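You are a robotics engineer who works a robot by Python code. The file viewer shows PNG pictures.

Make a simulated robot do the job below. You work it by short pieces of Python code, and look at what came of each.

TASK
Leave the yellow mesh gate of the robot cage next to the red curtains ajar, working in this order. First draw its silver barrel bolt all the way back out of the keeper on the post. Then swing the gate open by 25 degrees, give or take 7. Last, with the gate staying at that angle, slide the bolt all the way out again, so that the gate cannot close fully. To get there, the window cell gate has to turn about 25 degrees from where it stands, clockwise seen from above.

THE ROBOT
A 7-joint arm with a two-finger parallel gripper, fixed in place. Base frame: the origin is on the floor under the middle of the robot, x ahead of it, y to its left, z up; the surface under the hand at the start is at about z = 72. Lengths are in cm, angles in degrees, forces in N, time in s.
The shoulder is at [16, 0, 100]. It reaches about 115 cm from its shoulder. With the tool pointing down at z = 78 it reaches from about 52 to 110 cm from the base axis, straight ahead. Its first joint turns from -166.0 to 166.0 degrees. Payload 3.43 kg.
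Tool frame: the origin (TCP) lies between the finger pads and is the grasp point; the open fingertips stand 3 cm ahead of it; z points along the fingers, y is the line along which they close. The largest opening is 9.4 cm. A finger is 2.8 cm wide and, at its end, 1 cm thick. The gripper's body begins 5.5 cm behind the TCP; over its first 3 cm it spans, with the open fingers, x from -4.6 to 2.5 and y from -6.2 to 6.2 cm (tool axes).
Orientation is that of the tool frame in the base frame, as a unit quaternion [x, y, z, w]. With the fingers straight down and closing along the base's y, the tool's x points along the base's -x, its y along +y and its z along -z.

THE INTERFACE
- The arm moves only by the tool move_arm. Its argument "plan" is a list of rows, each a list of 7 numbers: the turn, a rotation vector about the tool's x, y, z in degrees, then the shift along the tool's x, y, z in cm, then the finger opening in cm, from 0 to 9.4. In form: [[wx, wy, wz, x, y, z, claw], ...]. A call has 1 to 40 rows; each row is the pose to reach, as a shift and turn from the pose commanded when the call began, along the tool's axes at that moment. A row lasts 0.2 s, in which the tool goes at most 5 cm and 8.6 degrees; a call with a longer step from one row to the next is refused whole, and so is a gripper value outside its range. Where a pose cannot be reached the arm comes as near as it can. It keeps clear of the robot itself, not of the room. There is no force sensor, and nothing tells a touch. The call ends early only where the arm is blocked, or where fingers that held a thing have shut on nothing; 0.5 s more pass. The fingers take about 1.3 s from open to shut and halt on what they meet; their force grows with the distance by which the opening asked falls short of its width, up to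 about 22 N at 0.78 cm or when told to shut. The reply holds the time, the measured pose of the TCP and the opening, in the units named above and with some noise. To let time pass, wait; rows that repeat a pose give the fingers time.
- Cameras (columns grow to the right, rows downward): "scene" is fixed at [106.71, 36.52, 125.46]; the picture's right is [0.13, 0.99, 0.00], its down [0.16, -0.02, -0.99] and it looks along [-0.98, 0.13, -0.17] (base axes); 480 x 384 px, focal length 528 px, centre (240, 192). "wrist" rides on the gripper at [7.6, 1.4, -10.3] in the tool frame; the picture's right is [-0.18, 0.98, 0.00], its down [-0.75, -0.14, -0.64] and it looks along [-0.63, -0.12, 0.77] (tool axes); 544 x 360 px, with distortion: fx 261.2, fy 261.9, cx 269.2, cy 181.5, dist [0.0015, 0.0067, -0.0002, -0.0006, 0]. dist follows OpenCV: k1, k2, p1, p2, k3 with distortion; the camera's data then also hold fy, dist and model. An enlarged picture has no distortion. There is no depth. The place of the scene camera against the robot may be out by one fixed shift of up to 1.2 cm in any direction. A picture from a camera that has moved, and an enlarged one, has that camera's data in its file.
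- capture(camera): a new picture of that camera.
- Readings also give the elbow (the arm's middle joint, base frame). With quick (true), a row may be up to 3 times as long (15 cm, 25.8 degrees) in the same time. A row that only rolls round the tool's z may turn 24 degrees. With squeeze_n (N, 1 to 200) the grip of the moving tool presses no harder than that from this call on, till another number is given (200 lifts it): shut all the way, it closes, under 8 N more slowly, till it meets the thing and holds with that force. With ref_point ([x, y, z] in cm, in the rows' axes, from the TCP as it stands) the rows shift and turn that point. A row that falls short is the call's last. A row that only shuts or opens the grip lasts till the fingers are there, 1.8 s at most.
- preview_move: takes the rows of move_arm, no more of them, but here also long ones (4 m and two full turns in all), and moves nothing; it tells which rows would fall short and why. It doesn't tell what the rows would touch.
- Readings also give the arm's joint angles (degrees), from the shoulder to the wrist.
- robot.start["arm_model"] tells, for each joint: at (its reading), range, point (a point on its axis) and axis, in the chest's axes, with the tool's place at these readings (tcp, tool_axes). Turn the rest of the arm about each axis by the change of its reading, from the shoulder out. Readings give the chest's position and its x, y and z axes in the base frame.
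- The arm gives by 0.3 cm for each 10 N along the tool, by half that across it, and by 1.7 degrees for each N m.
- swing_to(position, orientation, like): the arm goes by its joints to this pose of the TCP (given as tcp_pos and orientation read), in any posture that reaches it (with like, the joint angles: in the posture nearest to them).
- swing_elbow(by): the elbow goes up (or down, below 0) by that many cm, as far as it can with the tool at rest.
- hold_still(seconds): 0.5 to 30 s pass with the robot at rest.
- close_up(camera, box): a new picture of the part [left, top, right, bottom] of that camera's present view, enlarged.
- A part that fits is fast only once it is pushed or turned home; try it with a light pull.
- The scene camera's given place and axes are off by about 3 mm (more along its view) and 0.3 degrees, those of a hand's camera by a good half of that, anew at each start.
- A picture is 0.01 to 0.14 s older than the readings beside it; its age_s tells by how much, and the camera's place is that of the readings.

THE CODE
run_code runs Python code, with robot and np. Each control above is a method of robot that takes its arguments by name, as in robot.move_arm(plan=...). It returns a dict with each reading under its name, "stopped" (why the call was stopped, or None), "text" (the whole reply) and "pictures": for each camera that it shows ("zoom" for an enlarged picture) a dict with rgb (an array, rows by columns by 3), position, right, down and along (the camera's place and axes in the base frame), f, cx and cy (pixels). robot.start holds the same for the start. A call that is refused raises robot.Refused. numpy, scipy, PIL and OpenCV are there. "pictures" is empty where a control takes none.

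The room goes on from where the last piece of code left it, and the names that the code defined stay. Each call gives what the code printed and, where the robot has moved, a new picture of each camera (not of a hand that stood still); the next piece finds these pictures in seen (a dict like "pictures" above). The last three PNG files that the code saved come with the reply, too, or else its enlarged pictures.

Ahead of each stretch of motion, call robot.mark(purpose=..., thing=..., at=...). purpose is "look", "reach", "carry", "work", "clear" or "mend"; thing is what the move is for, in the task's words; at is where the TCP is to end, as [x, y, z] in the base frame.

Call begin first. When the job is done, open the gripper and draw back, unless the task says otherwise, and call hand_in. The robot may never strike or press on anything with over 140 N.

Request:
begin()

```text
The code runs in /workdir/runs/start0.
time: 0.0
tcp_pos: [58.55, 31.81, 123.88]
orientation: [0.0, 1.0, 0.0, 0.0]
grip_width: 9.38
joint angles: [-36.7, 5.5, 0.1, 96.1, 0.0, 78.4, 36.8]
elbow: [23.11, 5.4, 148.62]
chest position: [16.09, -0.05, 99.76]
chest axes: [[1.0, 0.0, -0.0005], [0.0, 1.0, 0.0], [0.0005, 0.0, 1.0]]
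at 0 s; pictures: scene, wrist
```

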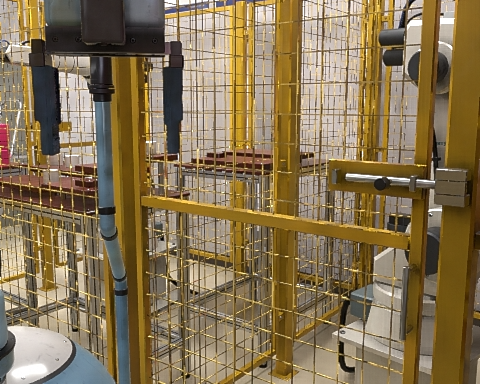

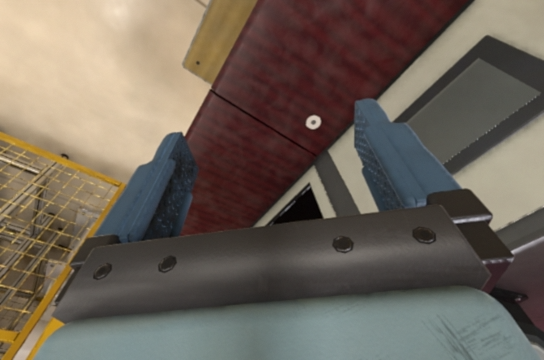

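```python
print(robot.start.keys())
print(robot.start['arm_model'])
for k,v in robot.start['pictures'].items():
    print(k,{a:b for a,b in v.items() if a!='rgb'})
r=robot.close_up(camera='scene',box=[320,130,480,258])
print(r['text'])
print({a:b for a,b in r['pictures']['zoom'].items() if a!='rgb'})
z1=r['pictures']['zoom']
r=robot.close_up(camera='scene',box=[0,0,480,384])
z0=r['pictures']['zoom']
print(z0['rgb'].shape)
```

```text
dict_keys(['stopped', 'text', 'time', 'tcp_pos', 'orientation', 'grip_width', 'joint angles', 'elbow', 'chest position', 'chest axes', 'pictures', 'arm_model'])
{'at': [-36.69, 5.52, 0.07, 96.08, -0.01, 78.4, 36.75], 'range': [[-164.0, 164.0], [-84.0, 118.0], [-147.0, 147.0], [2.0, 147.0], [-164.0, 164.0], [-115.0, 115.0], [-172.0, 172.0]], 'point': [[-0.04, 0.0, -15.85], [-0.05, 0.0, 0.15], [1.1, 0.85, 15.03], [7.19, 5.41, 49.33], [18.98, 14.21, 50.7], [42.56, 31.83, 44.67], [42.56, 31.83, 37.67]], 'axis': [[0.0005, 0.0, -1.0], [-0.5974, 0.8019, -0.0003], [0.0767, 0.0575, 0.9954], [-0.5984, 0.8012, -0.0001], [0.7849, 0.5862, -0.2007], [-0.5984, 0.8012, -0.0003], [0.0005, 0.0, -1.0]], 'slides': [False, False, False, False, False, False, False], 'tcp': [42.57, 31.83, 24.17], 'tool_axes': [[-1.0, -0.0001, -0.0005], [-0.0001, 1.0, 0.0], [0.0005, 0.0, -1.0]]}
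scene {'position': array([106.71,  36.52, 125.46]), 'right': array([0.133 , 0.9911, 0.    ]), 'down': array([ 0.1636, -0.022 , -0.9863]), 'along': array([-0.9775,  0.1312, -0.1651]), 'f': 527.5, 'cx': 240.0, 'cy': 192.0, 'age_s': 0.063}
wrist {'position': array([ 51.16,  33.26, 134.02]), 'right': array([ 0.1837,  0.9829, -0.001 ]), 'down': array([ 0.7542, -0.1404,  0.6413]), 'along': array([ 0.6303, -0.1186, -0.7672]), 'f': 261.2, 'cx': 269.2, 'cy': 181.5, 'fy': 261.9, 'dist': array([ 0.0015,  0.0067, -0.0002, -0.0006,  0.    ]), 'model': 'radial', 'age_s': 0.041}
3.00 times; it has an f, cx and cy of its own
{'position': array([106.71,  36.52, 125.46]), 'right': array([0.133 , 0.9911, 0.    ]), 'down': array([ 0.1636, -0.022 , -0.9863]), 'along': array([-0.9775,  0.1312, -0.1651]), 'f': 1582.5, 'cx': -240.0, 'cy': 186.0, 'age_s': 0.063}
(384, 480, 3)
at 0 s; pictures: 002_zoom.png, 003_zoom.png
```

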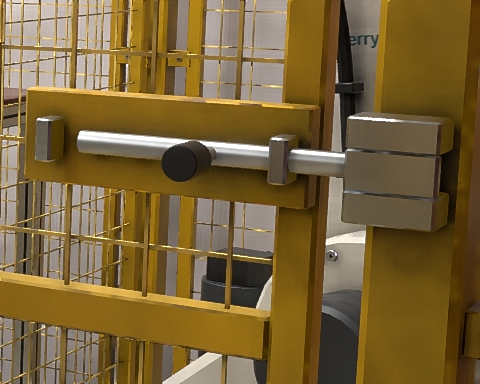

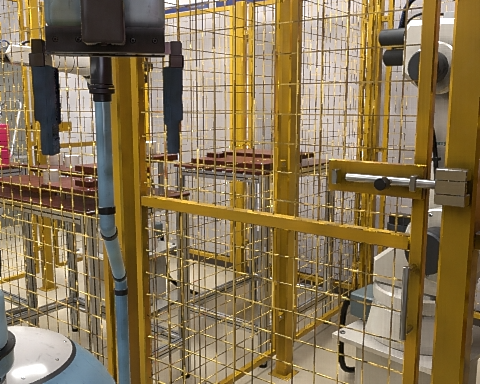

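```python
from PIL import Image
def zoom(cam,box,name,scale=2):
    r=robot.close_up(camera=cam,box=box)
    z=r['pictures']['zoom']
    im=Image.fromarray(z['rgb']); im=im.resize((im.width*scale,im.height*scale),Image.LANCZOS); im.save(name)
    return z
zA=zoom('scene',[320,145,400,209],'a.png')
zB=zoom('scene',[400,150,480,214],'b.png')
zC=zoom('scene',[90,150,210,246],'c.png')
```

```text
at 0 s; pictures: a.png, b.png, c.png
```

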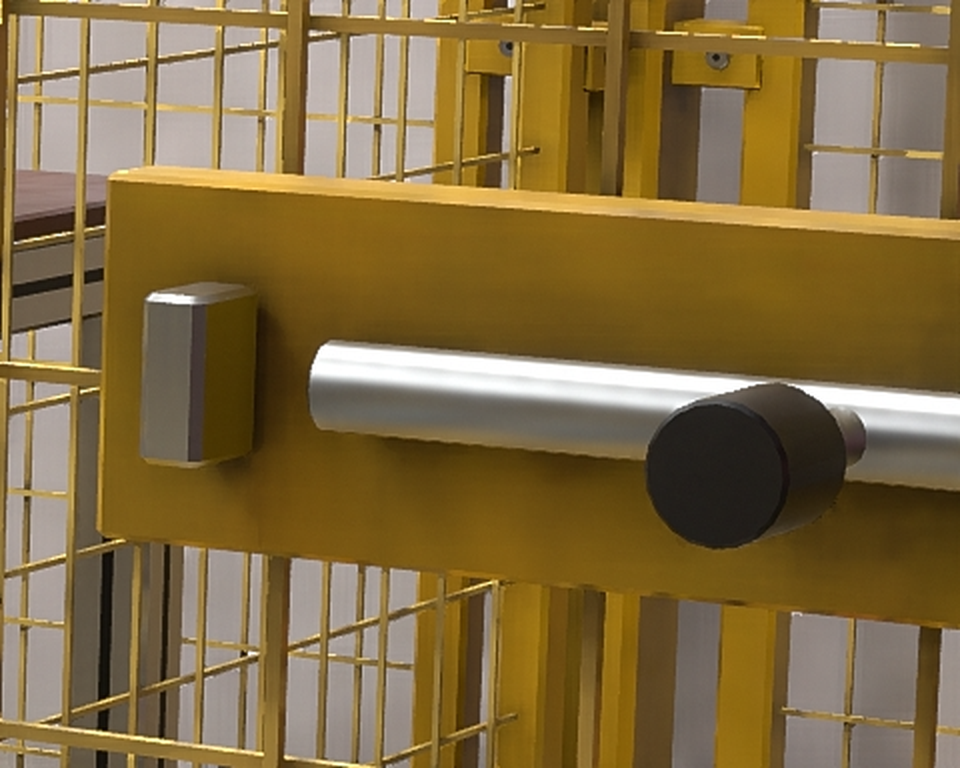

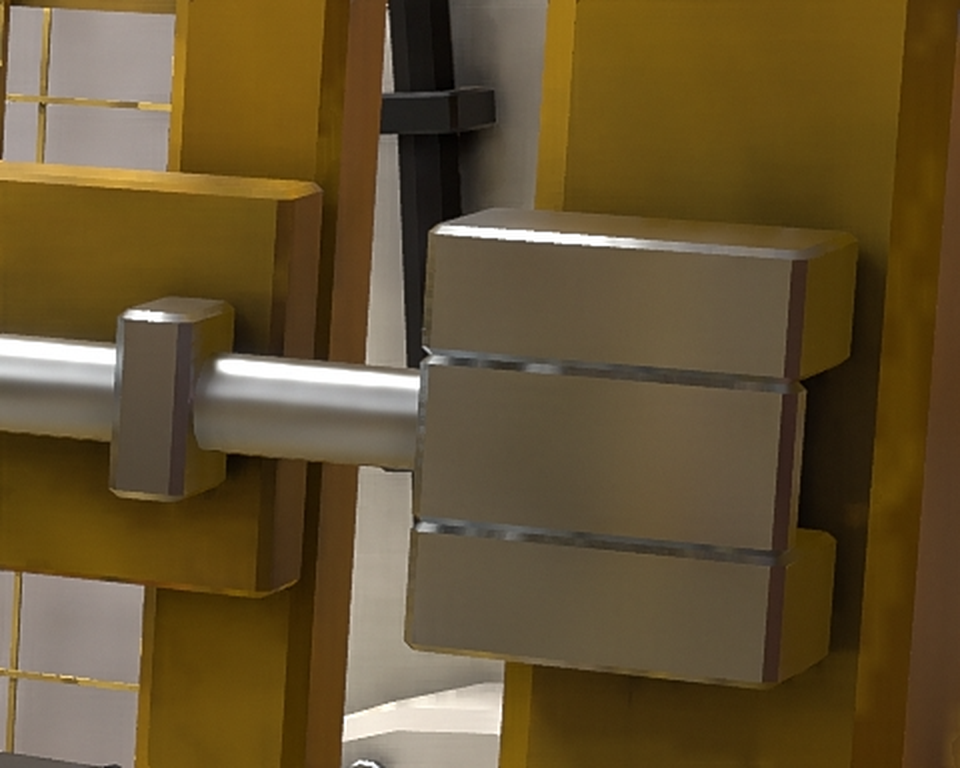

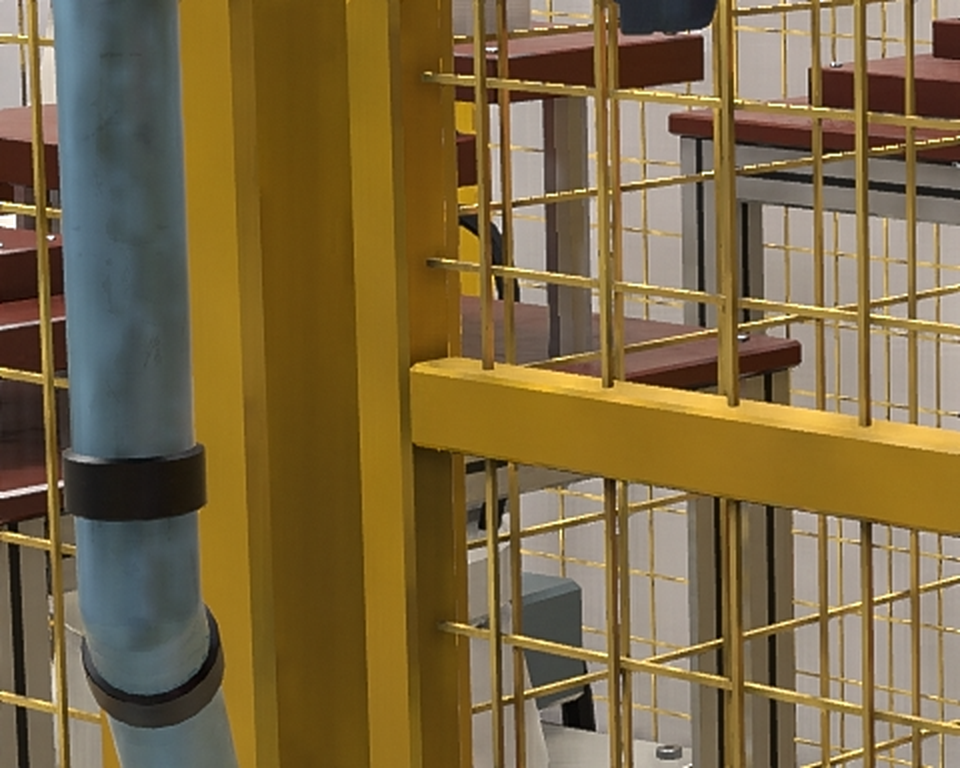

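```python
zD=zoom('scene',[330,215,480,335],'a.png')
zE=zoom('scene',[60,240,240,384],'b.png')
zF=zoom('scene',[20,0,260,192],'c.png')
```

```text
at 0 s; pictures: a.png, b.png, c.png
```

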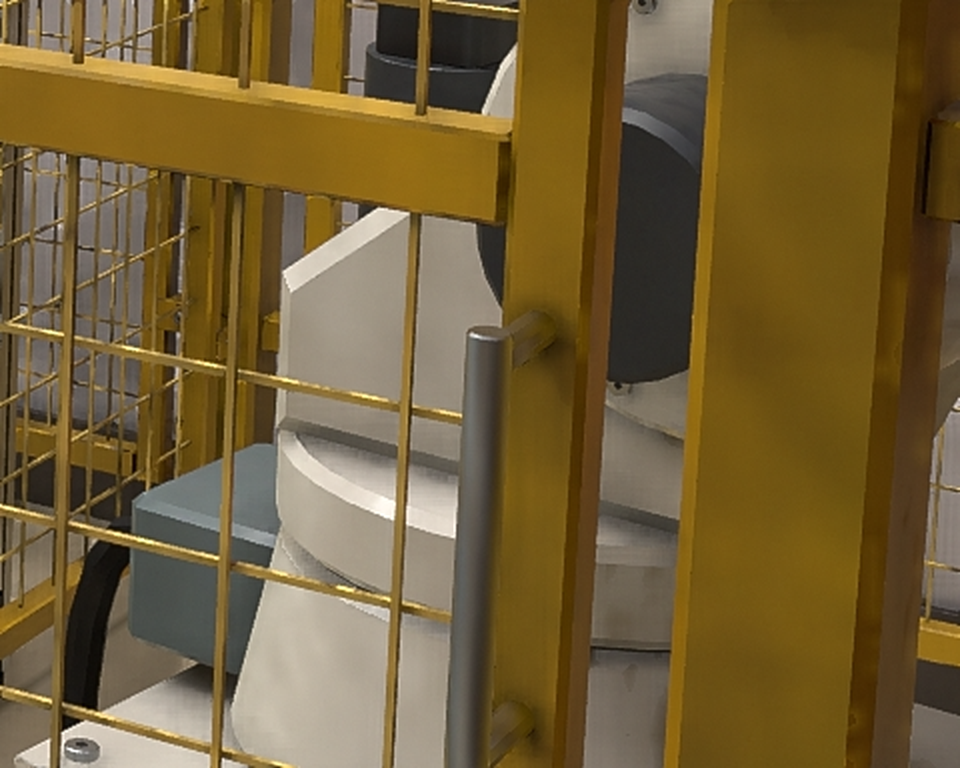

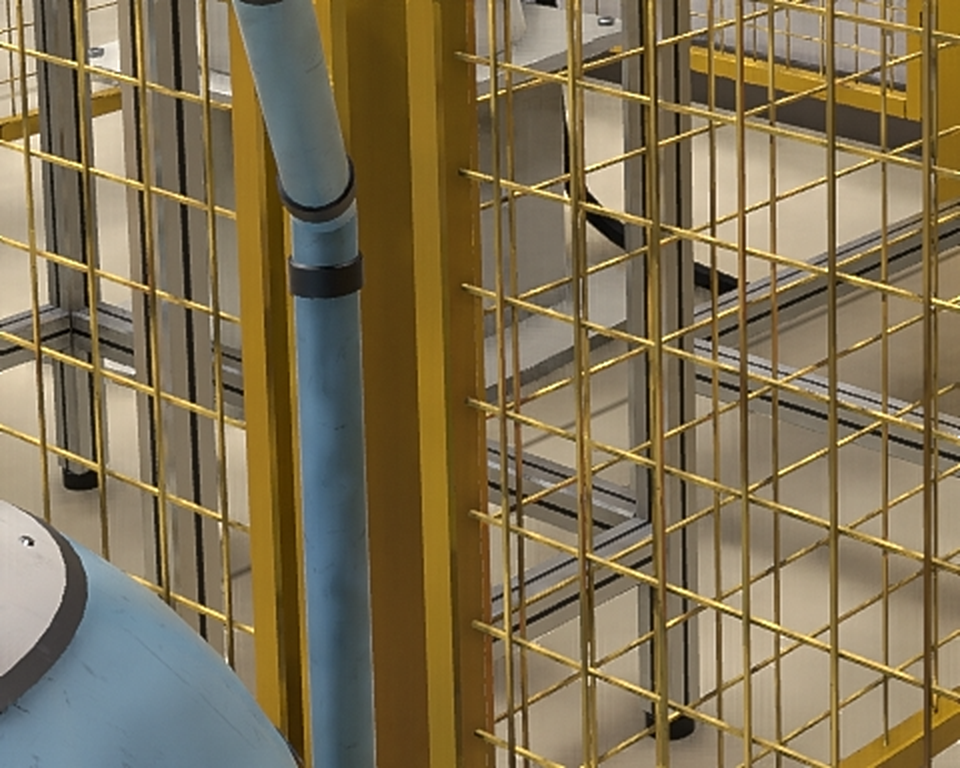

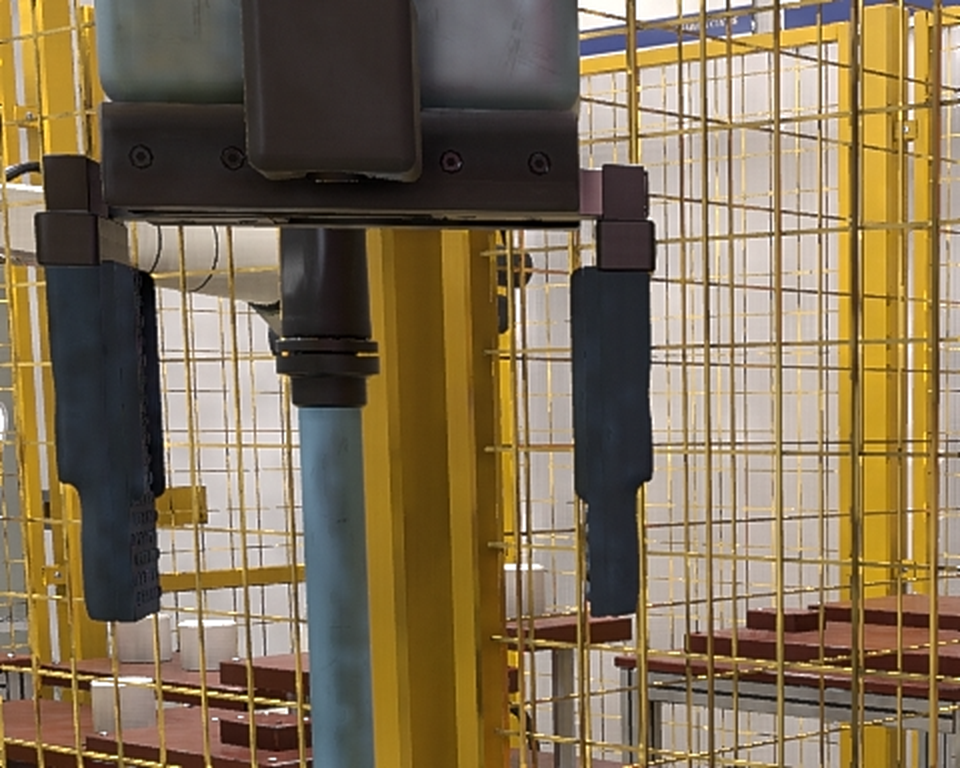

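```python
def ray(z,u,v,s=1):
    u=u/s; v=v/s
    d=z['along']+z['right']*(u-z['cx'])/z['f']+z['down']*(v-z['cy'])/z.get('fy',z['f'])
    return np.array(z['position'],float), d/np.linalg.norm(d)
def atz(z,u,v,zz,s=2):
    p,d=ray(z,u,v,s); return p+d*(zz-p[2])/d[2]
np.set_printoptions(precision=2,suppress=True)
for zz in (100,105):
    a=atz(zC,413,445,zz); b=atz(zD,497,223,zz); c=atz(zC,960,531,zz); d=atz(zD,0,143,zz)
    print(a,c,d,b,np.linalg.norm(b-a),np.degrees(np.arctan2(*(b-a)[[1,0]])))
    a=atz(zC,413,372,zz); b=atz(zD,500,142,zz)
    print(a,b,np.linalg.norm(b-a),np.degrees(np.arctan2(*(b-a)[[1,0]])))
a=atz(zA,100,537,110); b=atz(zB,258,596,110); print(a,b,np.degrees(np.arctan2(*(b-a)[[1,0]])))
print(ray(zA,714,475,2))
```

```text
[-26.63  29.28 100.  ] [-11.42  45.44 100.  ] [ 10.86  66.92 100.  ] [ 21.24  77.87 100.  ] 68.20848857278781 45.42680472927323
[-40.16  28.62 100.  ] [ 12.75  81.93 100.  ] 75.10443145219452 45.21800913984516
[ -0.44  30.7  105.  ] [ 11.78  43.69 105.  ] [ 29.68  60.95 105.  ] [ 38.03  69.75 105.  ] 54.813263008611116 45.42680472927323
[-11.31  30.17 105.  ] [ 31.2   73.01 105.  ] 60.354935880278866 45.21800913984514
[ 14.86  65.08 110.  ] [ 26.64  77.18 110.  ] 45.75410535191951
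(array([106.71,  36.52, 125.46]), array([-0.91,  0.38, -0.15]))
at 0 s; pictures: none, as the robot has not moved
```

```python
zG=zoom('scene',[210,296,320,384],'a.png')
zH=zoom('scene',[360,0,480,96],'b.png')
zI=zoom('scene',[360,288,480,384],'c.png')
```

```text
at 0 s; pictures: a.png, b.png, c.png
```

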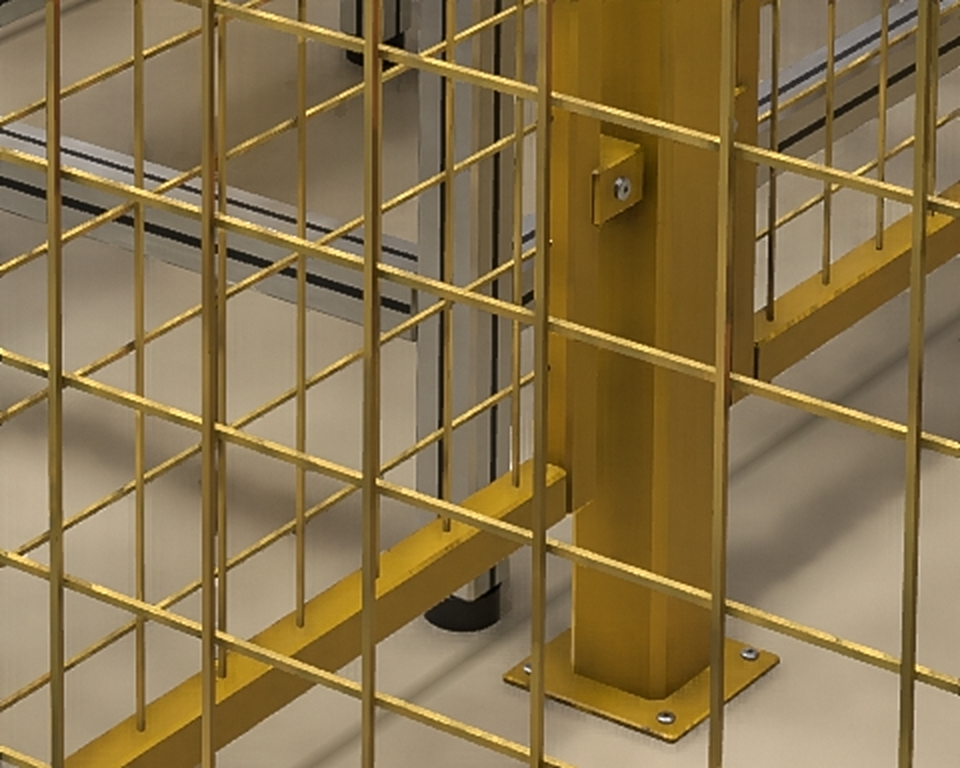

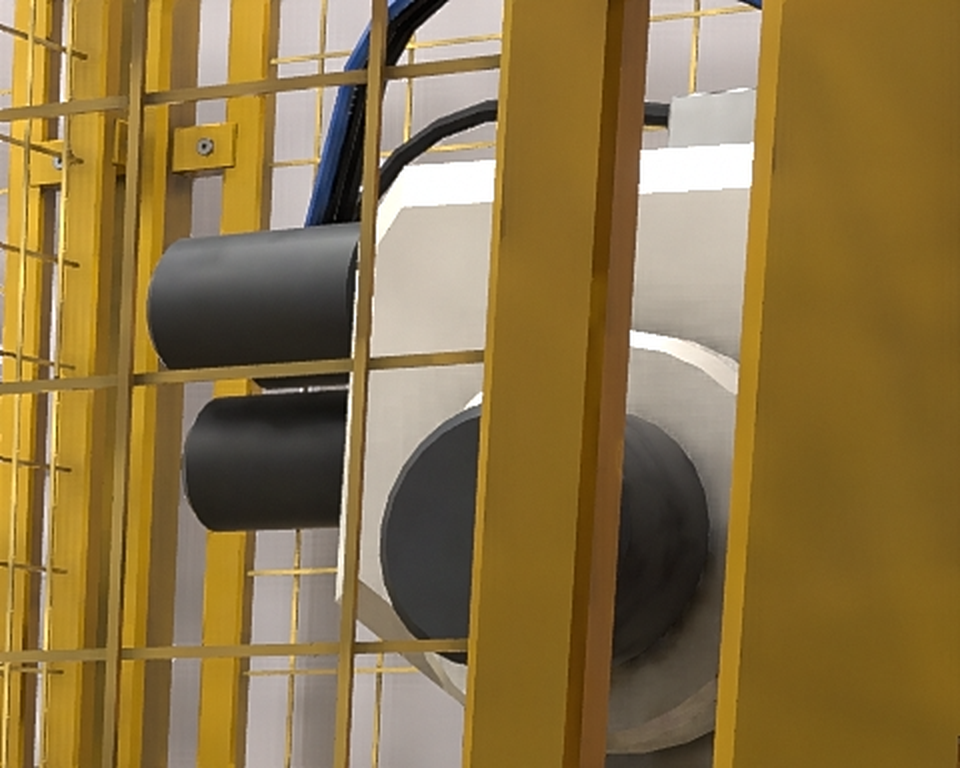

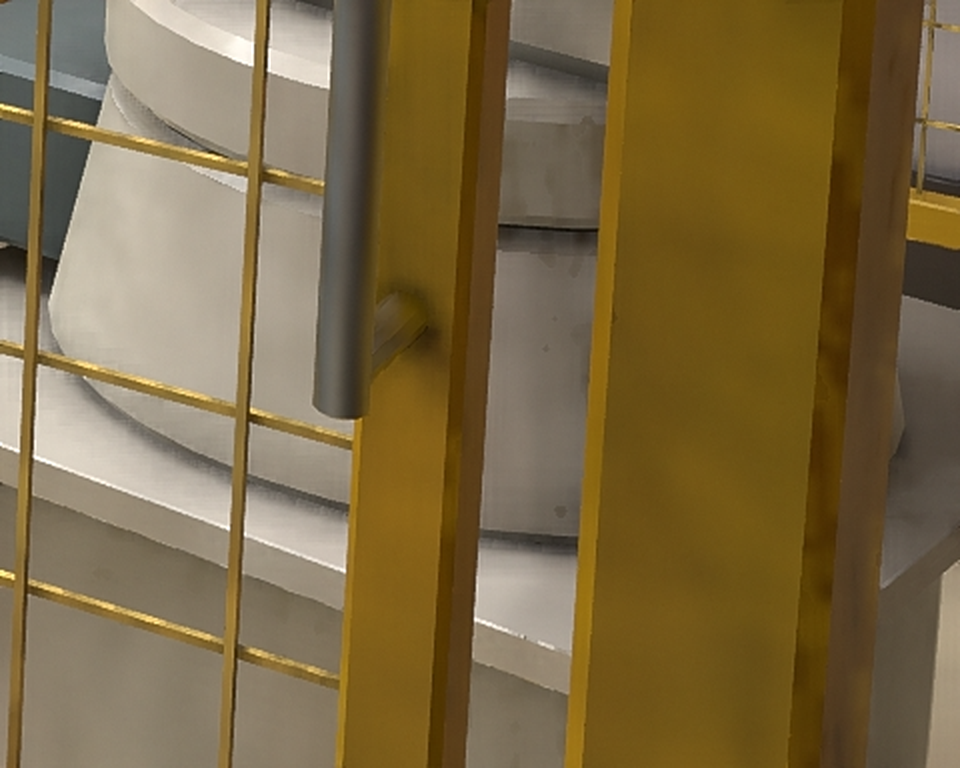

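```python
A=atz(zG,503,678,0.6);B=atz(zG,672,737,0.6);C=atz(zG,780,658,0.6)
print(A,B,C,np.linalg.norm(A-B),np.linalg.norm(C-B),np.degrees(np.arctan2(*(B-A)[[1,0]])),np.degrees(np.arctan2(*(C-B)[[1,0]])))
ctr=(A+C)/2
th=np.radians(45.3); g=np.array([np.cos(th),np.sin(th),0]); n=np.array([np.sin(th),-np.cos(th),0])
def onplane(z,u,v,p0,nn,s=2):
    p,d=ray(z,u,v,s); return p+d*np.dot(p0-p,nn)/np.dot(d,nn)
for u in (200,260,300,350,400):
    print(u,onplane(zC,u,400,ctr,g))
H=onplane(zC,260,400,ctr,g)
for nm,z,u,v in [('knob',zA,714,475),('railL',zC,413,445),('railR',zD,497,223),('w1',zC,488,368),('w2',zC,608,385),('w3',zC,733,403),('w4',zC,865,424),('h1',zC,425,77),('h2',zC,430,262),('postL',zD,700,300),('postR',zD,890,300)]:
    P=onplane(z,u,v,H,n); print(nm,P,np.dot(P-H,g).round(2))
print(atz(zG,574,672,.6),atz(zG,657,700,.6),atz(zG,712,668,.6))
```

```text
[-119.41   79.94    0.6 ] [-112.21   87.59    0.6 ] [-119.53   95.21    0.6 ] 10.511084378099273 10.570430802326463 46.70651590287763 133.86273190268636
200 [-51.37  20.19  97.18]
260 [-53.4   22.19  96.76]
300 [-54.78  23.56  96.48]
350 [-56.55  25.32  96.12]
400 [-58.37  27.11  95.74]
knob [  3.38  79.57 108.92] 80.73
railL [-47.51  28.15  96.01] 8.37
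railR [ 8.02 84.26 96.06] 87.32
w1 [-44.65  31.04  99.3 ] 12.44
w2 [-40.41  35.32  99.34] 18.47
w3 [-36.2   39.58  99.36] 24.46
w4 [-31.97  43.85  99.31] 30.47
h1 [-46.64  29.03 109.61] 9.61
h2 [-46.66  29.   102.9 ] 9.58
postL [12.53 88.82 94.7 ] 93.73
postR [16.38 92.71 95.71] 99.2
[-119.53   83.85    0.6 ] [-116.04   87.64    0.6 ] [-118.97   91.32    0.6 ]
at 0 s; pictures: none, as the robot has not moved
```

```python
from scipy.spatial.transform import Rotation as Ro, Slerp
W=[onplane(zG,u,v,ctr,g) for u,v in [(515,487),(447,530),(377,577),(302,625),(222,677),(141,730)]]
print(np.linalg.norm(np.diff(W,axis=0),axis=1))
cmd={'p':np.array([58.6,31.8,123.9]),'R':Ro.from_quat([0,1,0,0])}
def rows_for(poses):
    out=[]
    for p,R,c in poses:
        w=(cmd['R'].inv()*R).as_rotvec(degrees=True)
        s=cmd['R'].inv().apply(np.array(p)-cmd['p'])
        out.append([float(x) for x in (*w,*s,c)])
    return out
def go(poses,**kw):
    r=robot.move_arm(plan=rows_for(poses),**kw)
    cmd['p']=np.array(poses[-1][0],float); cmd['R']=poses[-1][1]
    print(r['text'])
    print('err',np.array(r['tcp_pos'])-cmd['p'],(Ro.from_quat(r['orientation'])*cmd['R'].inv()).as_rotvec(degrees=True))
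    return r
def frame(zax,xax):
    zax=np.array(zax,float);xax=np.array(xax,float)
    return Ro.from_matrix(np.column_stack([xax,np.cross(zax,xax),zax]))
def line(p1,R1,N,c0,c1,ease=True):
    sl=Slerp([0,1],Ro.concatenate([cmd['R'],R1])); out=[]
    for i in range(1,N+1):
        t=i/N; s=(0.5*t+0.5*(3*t*t-2*t**3)) if ease else t
        s=min(s,1)
        out.append((cmd['p']+(np.array(p1)-cmd['p'])*s,sl(s),c0+(c1-c0)*s))
    return out
Rup=frame(-n,[0,0,1]); Rleft=frame(-n,-g)
K0=np.array([8,77.5,109.7]); H0=np.array([-50,25.5,109.7])
for nm,R in (('up',Rup),('left',Rleft)):
    ps=line(K0+n*30+[0,0,2],R,18,9.4,6)
    ps.append((K0,R,6))
    for a in (8,16,25):
        Q=Ro.from_euler('z',-a,degrees=True); ps.append((H0+Q.apply(K0-4*g-H0),Q*R,6))
    ps.append((H0+Q.apply(K0-H0),Q*R,6))
    ps.append((H0+Q.apply(K0+12*n-H0),Q*R,6))
    print(nm,[p[0] for p in ps[-3:]])
    print(robot.preview_move(plan=rows_for(ps))['text'])
```

```text
[6.11 6.03 6.19 6.32 6.11]
up [array([ 20.79,  46.73, 109.7 ]), array([ 24.54,  48.12, 109.7 ]), array([ 28.71,  36.86, 109.7 ])]
would fall short: row 22, 23, 24 (row 22: joint 4 at its end (1 is at the shoulder); short by 4.4 cm and 3.0 degrees; no clear posture reaches the last pose from here; it does with the tool turned by [0.0, 0.0, 30.0] degrees about the base axes)
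left [array([ 20.79,  46.73, 109.7 ]), array([ 24.54,  48.12, 109.7 ]), array([ 28.71,  36.86, 109.7 ])]
would fall short: row 22, 23, 24 (row 22: joint 4 at its end (1 is at the shoulder); short by 4.4 cm and 3.0 degrees; no clear posture reaches the last pose from here; it does with the tool turned by [-20.0, -7.0, 21.0] degrees about the base axes)
at 0 s; pictures: scene, wrist
```

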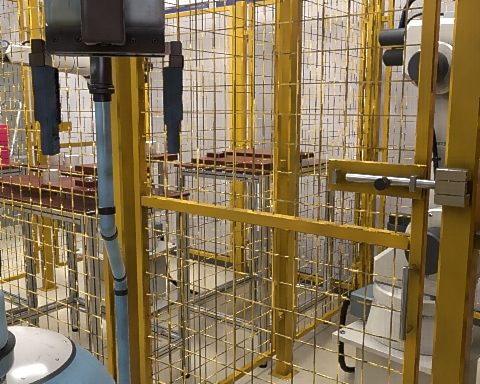

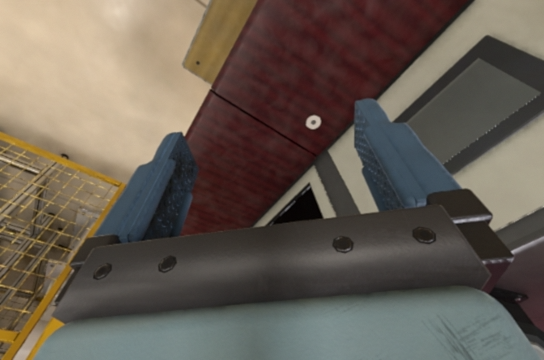

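```python
am=robot.start['arm_model']
def fk(q):
    T=np.eye(4); pts=[]
    for i in range(7):
        a=np.array(am['axis'][i]);a/=np.linalg.norm(a); p=np.array(am['point'][i])
        pts.append((T@np.r_[p,1])[:3])
        R=Ro.from_rotvec(a*np.radians(q[i]-am['at'][i])).as_matrix()
        M=np.eye(4);M[:3,:3]=R;M[:3,3]=p-R@p; T=T@M
    pts.append((T@np.r_[am['tcp'],1])[:3])
    return np.array(pts)+robot.start['chest position']
for j4 in (130,135,140,147):
    q=list(am['at']);q[3]=j4;P=fk(q);print(j4,np.linalg.norm(P[5]-P[1]))
Z=np.array([0,0,1.])
def Rp(pitch,n=n):
    c,s=np.cos(np.radians(pitch)),np.sin(np.radians(pitch))
    return frame(-n*c-Z*s,-n*s+Z*c)
for pitch in (35,40,45,50):
    R=Rp(pitch); tz=R.apply([0,0,1]); G=K0-1.2*tz
    ps=line(K0-22*tz,R,14,9.4,6)
    ps.append((G,R,6))
    for a in (0,8,16,25,28):
        Q=Ro.from_euler('z',-a,degrees=True); ps.append((H0+Q.apply(G-4*g-H0),Q*R,6))
    ps.append((H0+Q.apply(G-H0),Q*R,6))
    ps.append((H0+Q.apply(G-12*tz-H0),Q*R,6))
    print(pitch,[np.linalg.norm(p[0]-20.5*p[1].apply([0,0,1])-[16,0,100]).round(1) for p in ps[-4:]],(cmd['R'].inv()*R).magnitude()*57.3)
    print(robot.preview_move(plan=rows_for(ps))['text'])
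```

```text
130 47.778315224660574
135 44.20888365442475
140 40.561521186492485
147 35.34120649653056
35 [np.float64(38.9), np.float64(35.9), np.float64(38.1), np.float64(38.5)] 69.76003524570396
every row is in reach
40 [np.float64(40.5), np.float64(37.6), np.float64(39.7), np.float64(40.8)] 66.09869532683787
every row is in reach
45 [np.float64(42.1), np.float64(39.2), np.float64(41.2), np.float64(43.2)] 62.60080926893792
every row is in reach
50 [np.float64(43.8), np.float64(40.9), np.float64(42.8), np.float64(45.5)] 59.2956356943123
every row is in reach
at 0 s; pictures: scene, wrist
```

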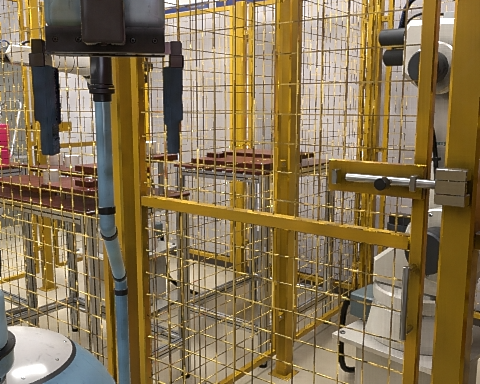

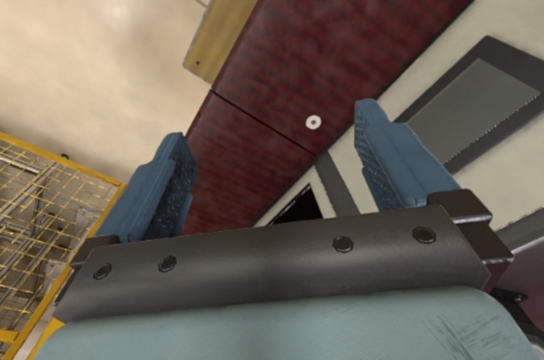

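```python
R0=Rp(40); tz=R0.apply([0,0,1])
P1=K0-22*tz
robot.mark(purpose='reach',thing='silver barrel bolt (its knob)',at=[float(x) for x in P1])
r1=go(line(P1,R0,15,9.4,6))
```

```text
time: 4.2
tcp_pos: [20.09, 65.64, 123.81]
orientation: [0.345, 0.839, 0.159, -0.389]
grip_width: 6.1
joint angles: [-57.7, 11.5, 19.7, 98.7, 49.5, 52.6, 95.7]
elbow: [22.3, 12.37, 148.31]
joints allow a turn about the tool's z of: [80.0, -350.0]
chest position: [16.07, -0.05, 99.76]
chest axes: [[1.0, 0.0, -0.0004], [0.0, 1.0, -0.0001], [0.0004, 0.0001, 1.0]]
err [ 0.11 -0.01 -0.03] [-0.27 -0.14  0.04]
at 4 s; pictures: scene, wrist
```

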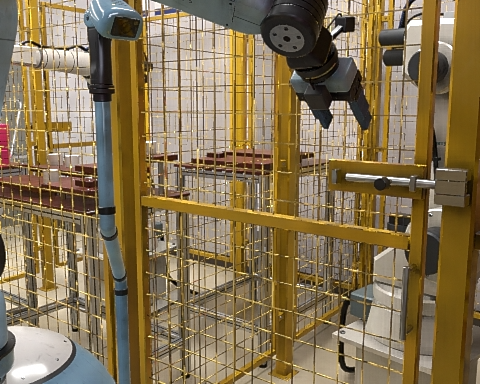

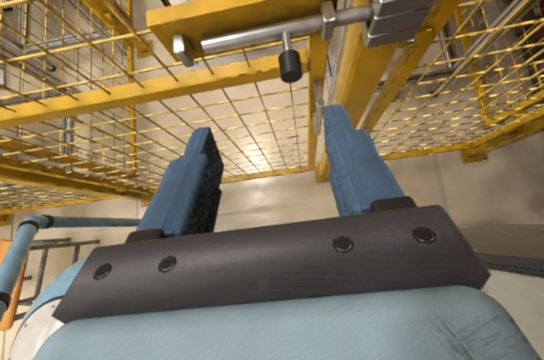

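```python
w1=seen['wrist']
wA=zoom('wrist',[240,15,346,85],'a.png')
wB=zoom('wrist',[135,0,271,90],'b.png')
wC=zoom('wrist',[300,0,450,99],'c.png')
print(wA['rgb'].shape,{a:b for a,b in wA.items() if a!='rgb'})
```

```text
(358, 544, 3) {'position': array([ 23.28,  64.63, 136.21]), 'right': array([ 0.77,  0.62, -0.14]), 'down': array([ 0.6 , -0.79, -0.16]), 'along': array([-0.21,  0.04, -0.98]), 'f': 1341.6, 'cx': 149.5, 'cy': 851.7, 'age_s': 0.03}
at 4 s; pictures: a.png, b.png, c.png
```

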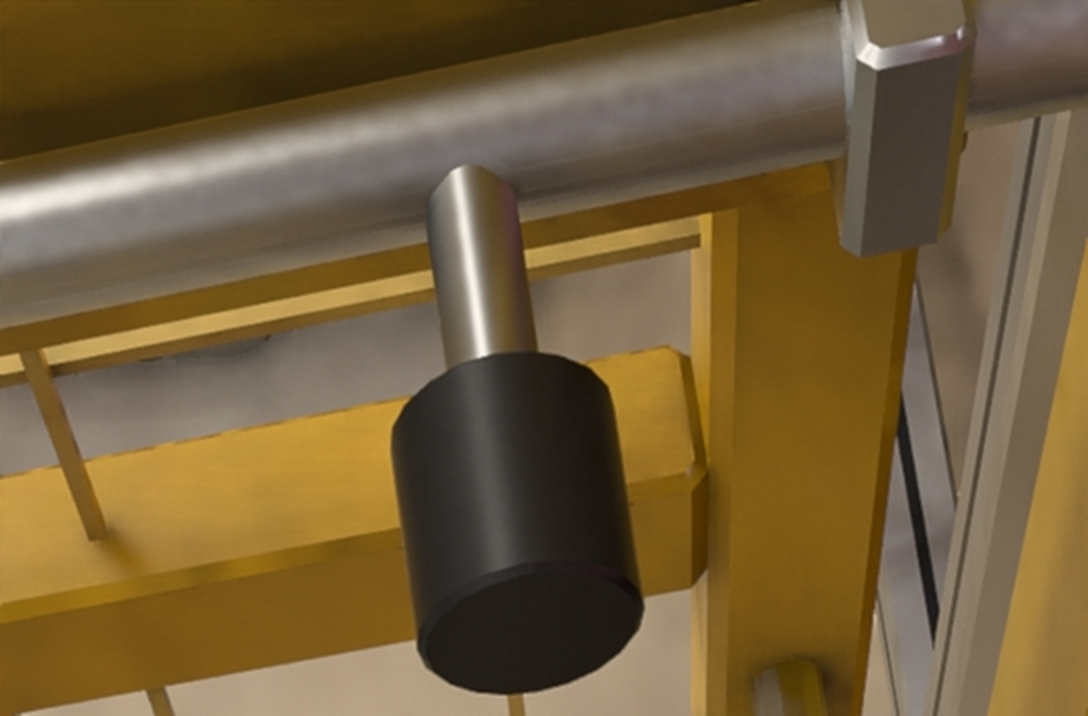

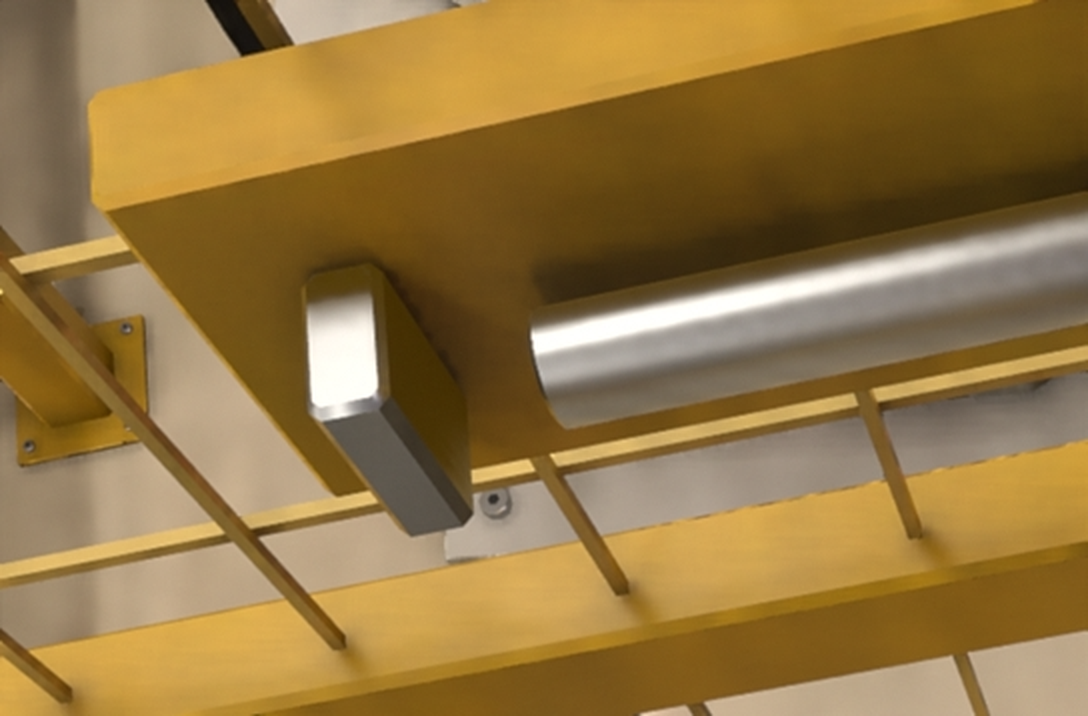

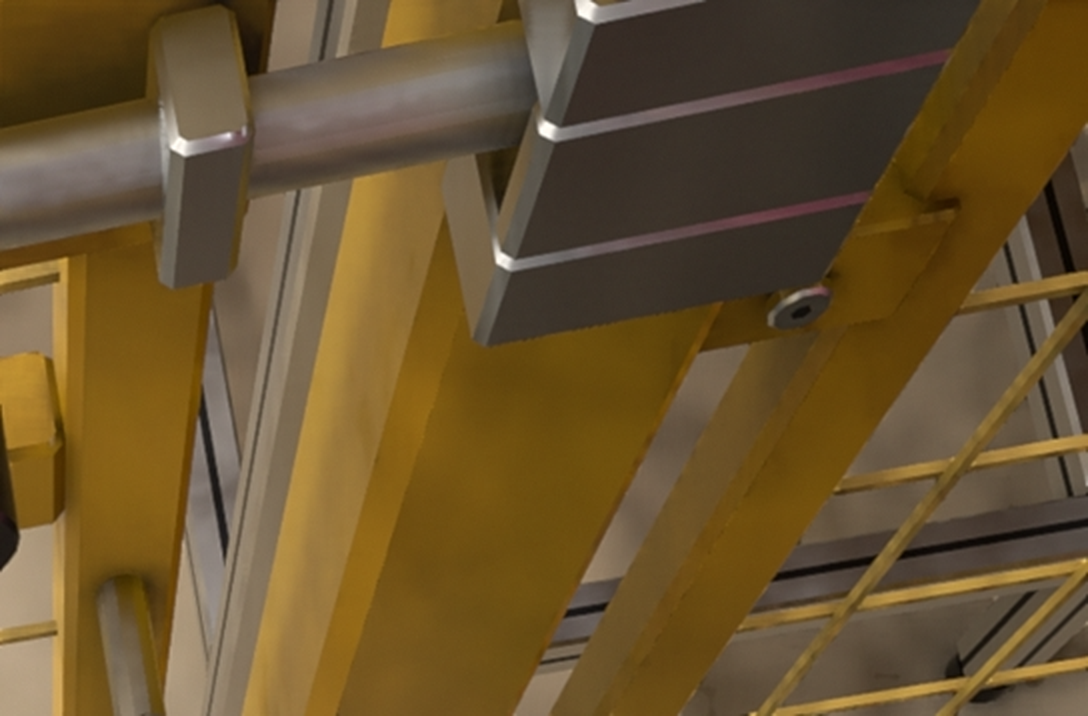

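```python
def tri(*rays):
    A=np.zeros((3,3));b=np.zeros(3)
    for p,d in rays:
        M=np.eye(3)-np.outer(d,d);A+=M;b+=M@p
    X=np.linalg.solve(A,b)
    return X,[((X-p)-d*np.dot(X-p,d)) for p,d in rays]
def proj(z,P,s=1):
    d=np.array(P)-z['position']; a=d@z['along']
    return np.array([z['cx']+z['f']*(d@z['right'])/a,z['cy']+z.get('fy',z['f'])*(d@z['down'])/a])*s
F={'knobfront':((zA,714,475),(wA,531,632)),
'guideL_top':((zA,169,305),(wB,348,418)),
'guideL_bot':((zA,165,461),(wB,437,531)),
'guideR_top':((zB,151,323),(wC,211,153)),
'guideR_bot':((zB,143,495),(wC,200,284)),
'keep_bl':((zB,414,645),(wC,490,346)),
'keep_l2':((zB,421,526),(wC,507,264)),
'keep_l1':((zB,430,356),(wC,550,131)),
'plate_tl':((zA,110,182),(wB,110,211)),
'rail_br':((zD,497,223),(wA,691,587)),
'wire13':((zD,422,114),(wA,97,539)),
'wire12':((zD,244,87),(wB,621,593)),
'wire11':((zD,78,62),(wB,338,647)),
'rodend':((zA,326,385),(wB,556,368)),
}
X={}
for k,(a,b) in F.items():
    X[k],e=tri(ray(*a,2),ray(*b,2)); print(k,X[k],'g,n',(X[k]@g).round(2),(X[k]@n).round(2),e[0])
zJ=zoom('scene',[300,75,380,139],'a.png')
Rm=Ro.from_quat(r1['orientation']);pm=np.array(r1['tcp_pos'])
for s in (-1,1):
    for x in (-1,0,1): print(s,x,proj(zJ,pm+Rm.apply([x,s*3.05,3]),2),proj(w1,pm+Rm.apply([x,s*3.05,3]),2))
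Image.fromarray(w1['rgb']).resize((1088,720),Image.LANCZOS).save('b.png')
wD=zoom('wrist',[0,110,200,242],'c.png')
```

```text
knobfront [ 12.67  75.81 110.42] g,n 62.8 -44.32 [0.03 0.09 0.03]
guideL_top [  1.06  70.61 111.73] g,n 50.93 -48.91 [ 0.03  0.1  -0.  ]
guideL_bot [  1.04  70.64 108.98] g,n 50.94 -48.95 [ 0.04  0.12 -0.01]
guideR_top [ 12.67  82.25 111.76] g,n 67.38 -48.85 [0.01 0.03 0.02]
guideR_bot [ 12.68  82.29 109.01] g,n 67.41 -48.87 [0.02 0.05 0.03]
keep_bl [ 16.51  84.98 107.25] g,n 72.02 -48.04 [0.02 0.06 0.04]
keep_l2 [ 16.36  85.01 109.06] g,n 71.93 -48.16 [0.01 0.02 0.01]
keep_l1 [ 16.35  84.99 111.7 ] g,n 71.91 -48.16 [0.01 0.02 0.01]
plate_tl [ -2.21  70.55 113.52] g,n 48.59 -51.2 [ 0.05  0.15 -0.01]
rail_br [ 8.49 84.1  96.22] g,n 65.75 -53.12 [0.02 0.06 0.02]
wire13 [ 1.81 81.4  98.07] g,n 59.13 -55.97 [-1.07 -2.51 -0.31]
wire12 [-2.08 76.75 98.58] g,n 53.09 -55.47 [-1.01 -2.51  0.07]
wire11 [-5.81 72.23 99.07] g,n 47.25 -54.93 [-0.93 -2.43  0.42]
rodend [  2.03  73.2  110.42] g,n 53.46 -50.04 [0.05 0.15 0.01]
-1 -1 [369.61 646.75] [444.22 314.71]
-1 0 [391.76 592.68] [434.2  287.27]
-1 1 [413.74 539.06] [423.32 257.48]
1 -1 [761.68 659.78] [643.35 283.44]
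1 0 [783.06 603.46] [641.37 253.31]
1 1 [804.25 547.63] [639.2  220.49]
at 4 s; pictures: a.png, b.png, c.png
```

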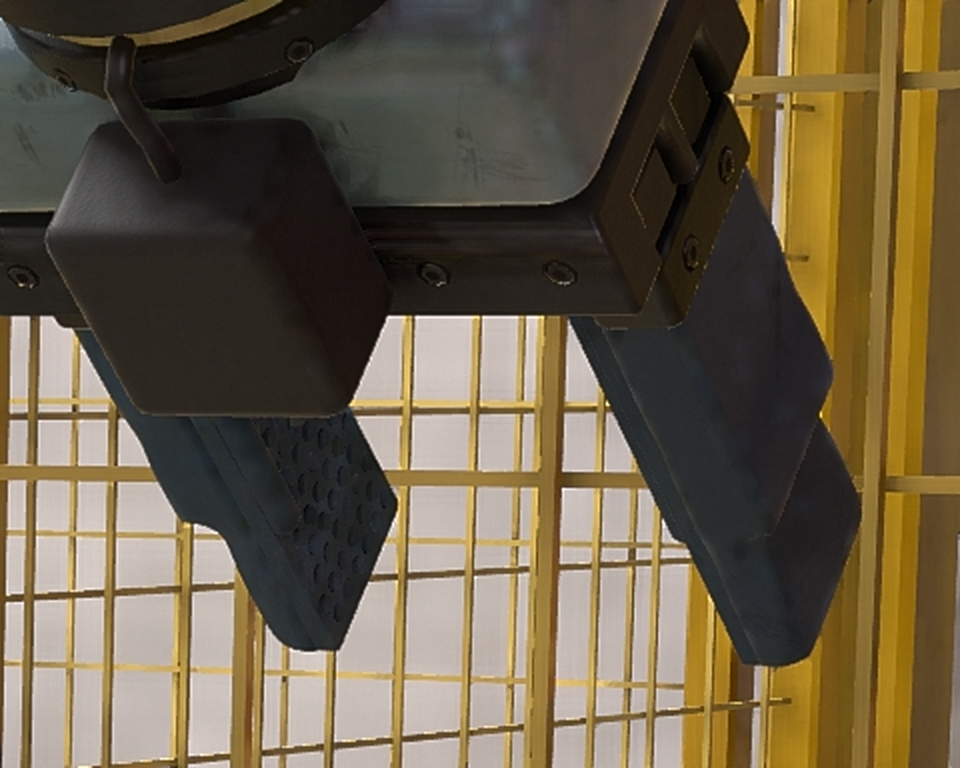

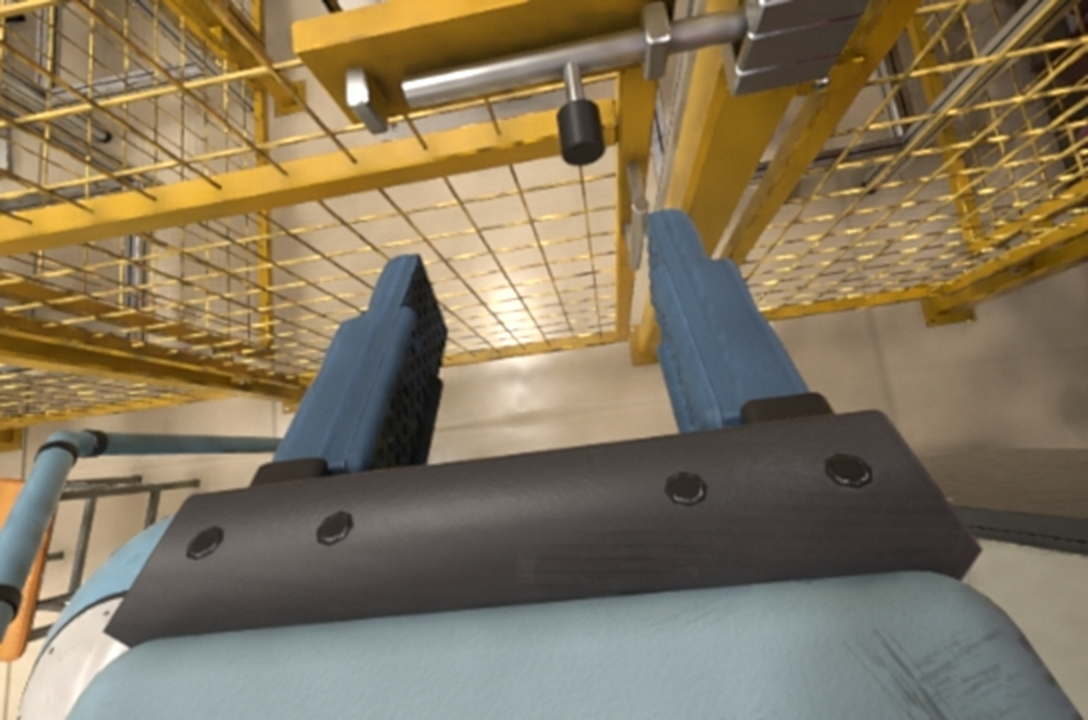

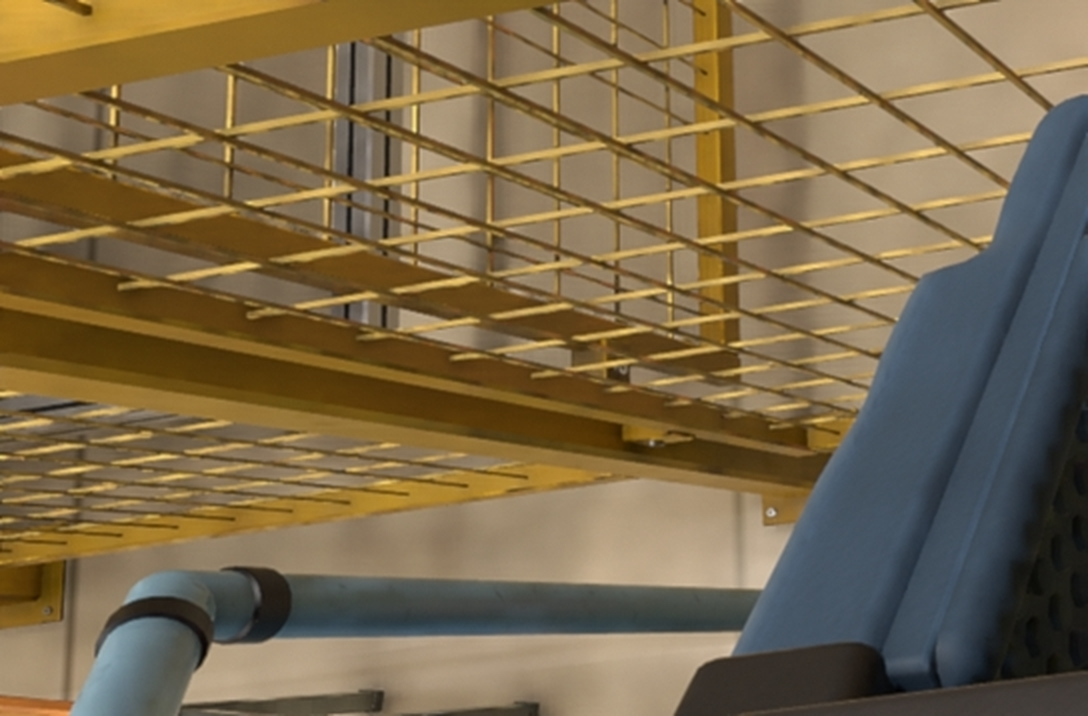

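```python
wE=zoom('wrist',[85,165,176,225],'a.png')
off=0.3*zA['right']+0.23*zA['down']
def fix(z):
    z=dict(z); z['position']=np.array([106.71,36.52,125.46])+off; return z
zA,zB,zC,zD,zE,zF=[fix(z) for z in (zA,zB,zC,zD,zE,zF)]
F['wire13']=((zD,244,87),(wA,97,539));F['wire12']=((zD,78,62),(wB,621,593));F.pop('wire11')
for k,(a,b) in F.items():
    X[k],e=tri(ray(fix(a[0]),a[1],a[2],2),ray(*b,2)); print(k,X[k],'g,n',(X[k]@g).round(2),(X[k]@n).round(2),e[0])
def gn(P): return np.array([P@g,P@n,P[2]])
print('railL',gn(onplane(zC,413,445,X['rail_br'],n)))
for u,v in [(488,368),(608,385),(425,77),(430,262)]: print('wire',gn(onplane(zC,u,v,X['wire13'],n)))
for u in (200,243,268,366,403,413): print(u,gn(onplane(zC,u,445,X['rail_br'],n)))
for u,v in [(508,200),(586,200),(600,200),(705,200),(888,200)]: print('right',u,gn(onplane(zD,u,v,X['rail_br'],n)))
zb=X['knobfront'][2]
for nm,z,u,v in [('kfL',wA,418,648),('kfR',wA,644,604),('krL',wA,391,440),('krR',wA,611,400),('stemL',wA,427,213),('stemR',wA,519,197)]:
    print(nm,gn(atz(z,u,v,zb)))
```

```text
knobfront [ 12.58  76.05 110.15] g,n 62.91 -44.55 [-0.   -0.01 -0.  ]
guideL_top [  0.9   70.81 111.48] g,n 50.96 -49.17 [-0.02 -0.05  0.  ]
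guideL_bot [  0.89  70.85 108.73] g,n 50.98 -49.2 [-0.01 -0.03  0.  ]
guideR_top [ 12.56  82.55 111.47] g,n 67.51 -49.14 [-0.01 -0.04 -0.02]
guideR_bot [ 12.58  82.58 108.72] g,n 67.55 -49.14 [-0.01 -0.02 -0.01]
keep_bl [ 16.46  85.27 106.96] g,n 72.19 -48.28 [-0. -0. -0.]
keep_l2 [ 16.31  85.3  108.78] g,n 72.1 -48.41 [-0.02 -0.04 -0.02]
keep_l1 [ 16.28  85.3  111.42] g,n 72.08 -48.42 [-0.01 -0.03 -0.02]
plate_tl [ -2.42  70.76 113.28] g,n 48.6 -51.49 [-0.   -0.01  0.  ]
rail_br [ 8.41 84.36 95.92] g,n 65.88 -53.36 [-0.02 -0.04 -0.01]
wire13 [ 1.41 78.54 98.88] g,n 56.82 -54.24 [-0.02 -0.06 -0.01]
wire12 [-2.91 74.24 98.88] g,n 50.72 -54.29 [-0.02 -0.06 -0.  ]
rodend [  1.86  73.43 110.16] g,n 53.5 -50.33 [0.   0.01 0.  ]
railL [-12.76 -53.36  95.89]
wire [ -9.64 -54.24  98.95]
wire [ -3.58 -54.24  98.98]
wire [-12.49 -54.24 109.31]
wire [-12.52 -54.24 102.55]
200 [-24.66 -53.36  94.5 ]
243 [-22.17 -53.36  94.79]
268 [-20.74 -53.36  94.95]
366 [-15.29 -53.36  95.59]
403 [-13.29 -53.36  95.83]
413 [-12.76 -53.36  95.89]
right 508 [ 66.23 -53.36  96.74]
right 586 [ 68.67 -53.36  97.15]
right 600 [ 69.1  -53.36  97.22]
right 705 [ 72.26 -53.36  97.74]
right 888 [ 77.5  -53.36  98.61]
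kfL [ 61.7  -44.6  110.15]
kfR [ 64.09 -44.62 110.15]
krL [ 61.72 -47.05 110.15]
krR [ 64.07 -47.01 110.15]
stemL [ 62.44 -49.64 110.15]
stemR [ 63.44 -49.61 110.15]
at 4 s; pictures: a.png
```

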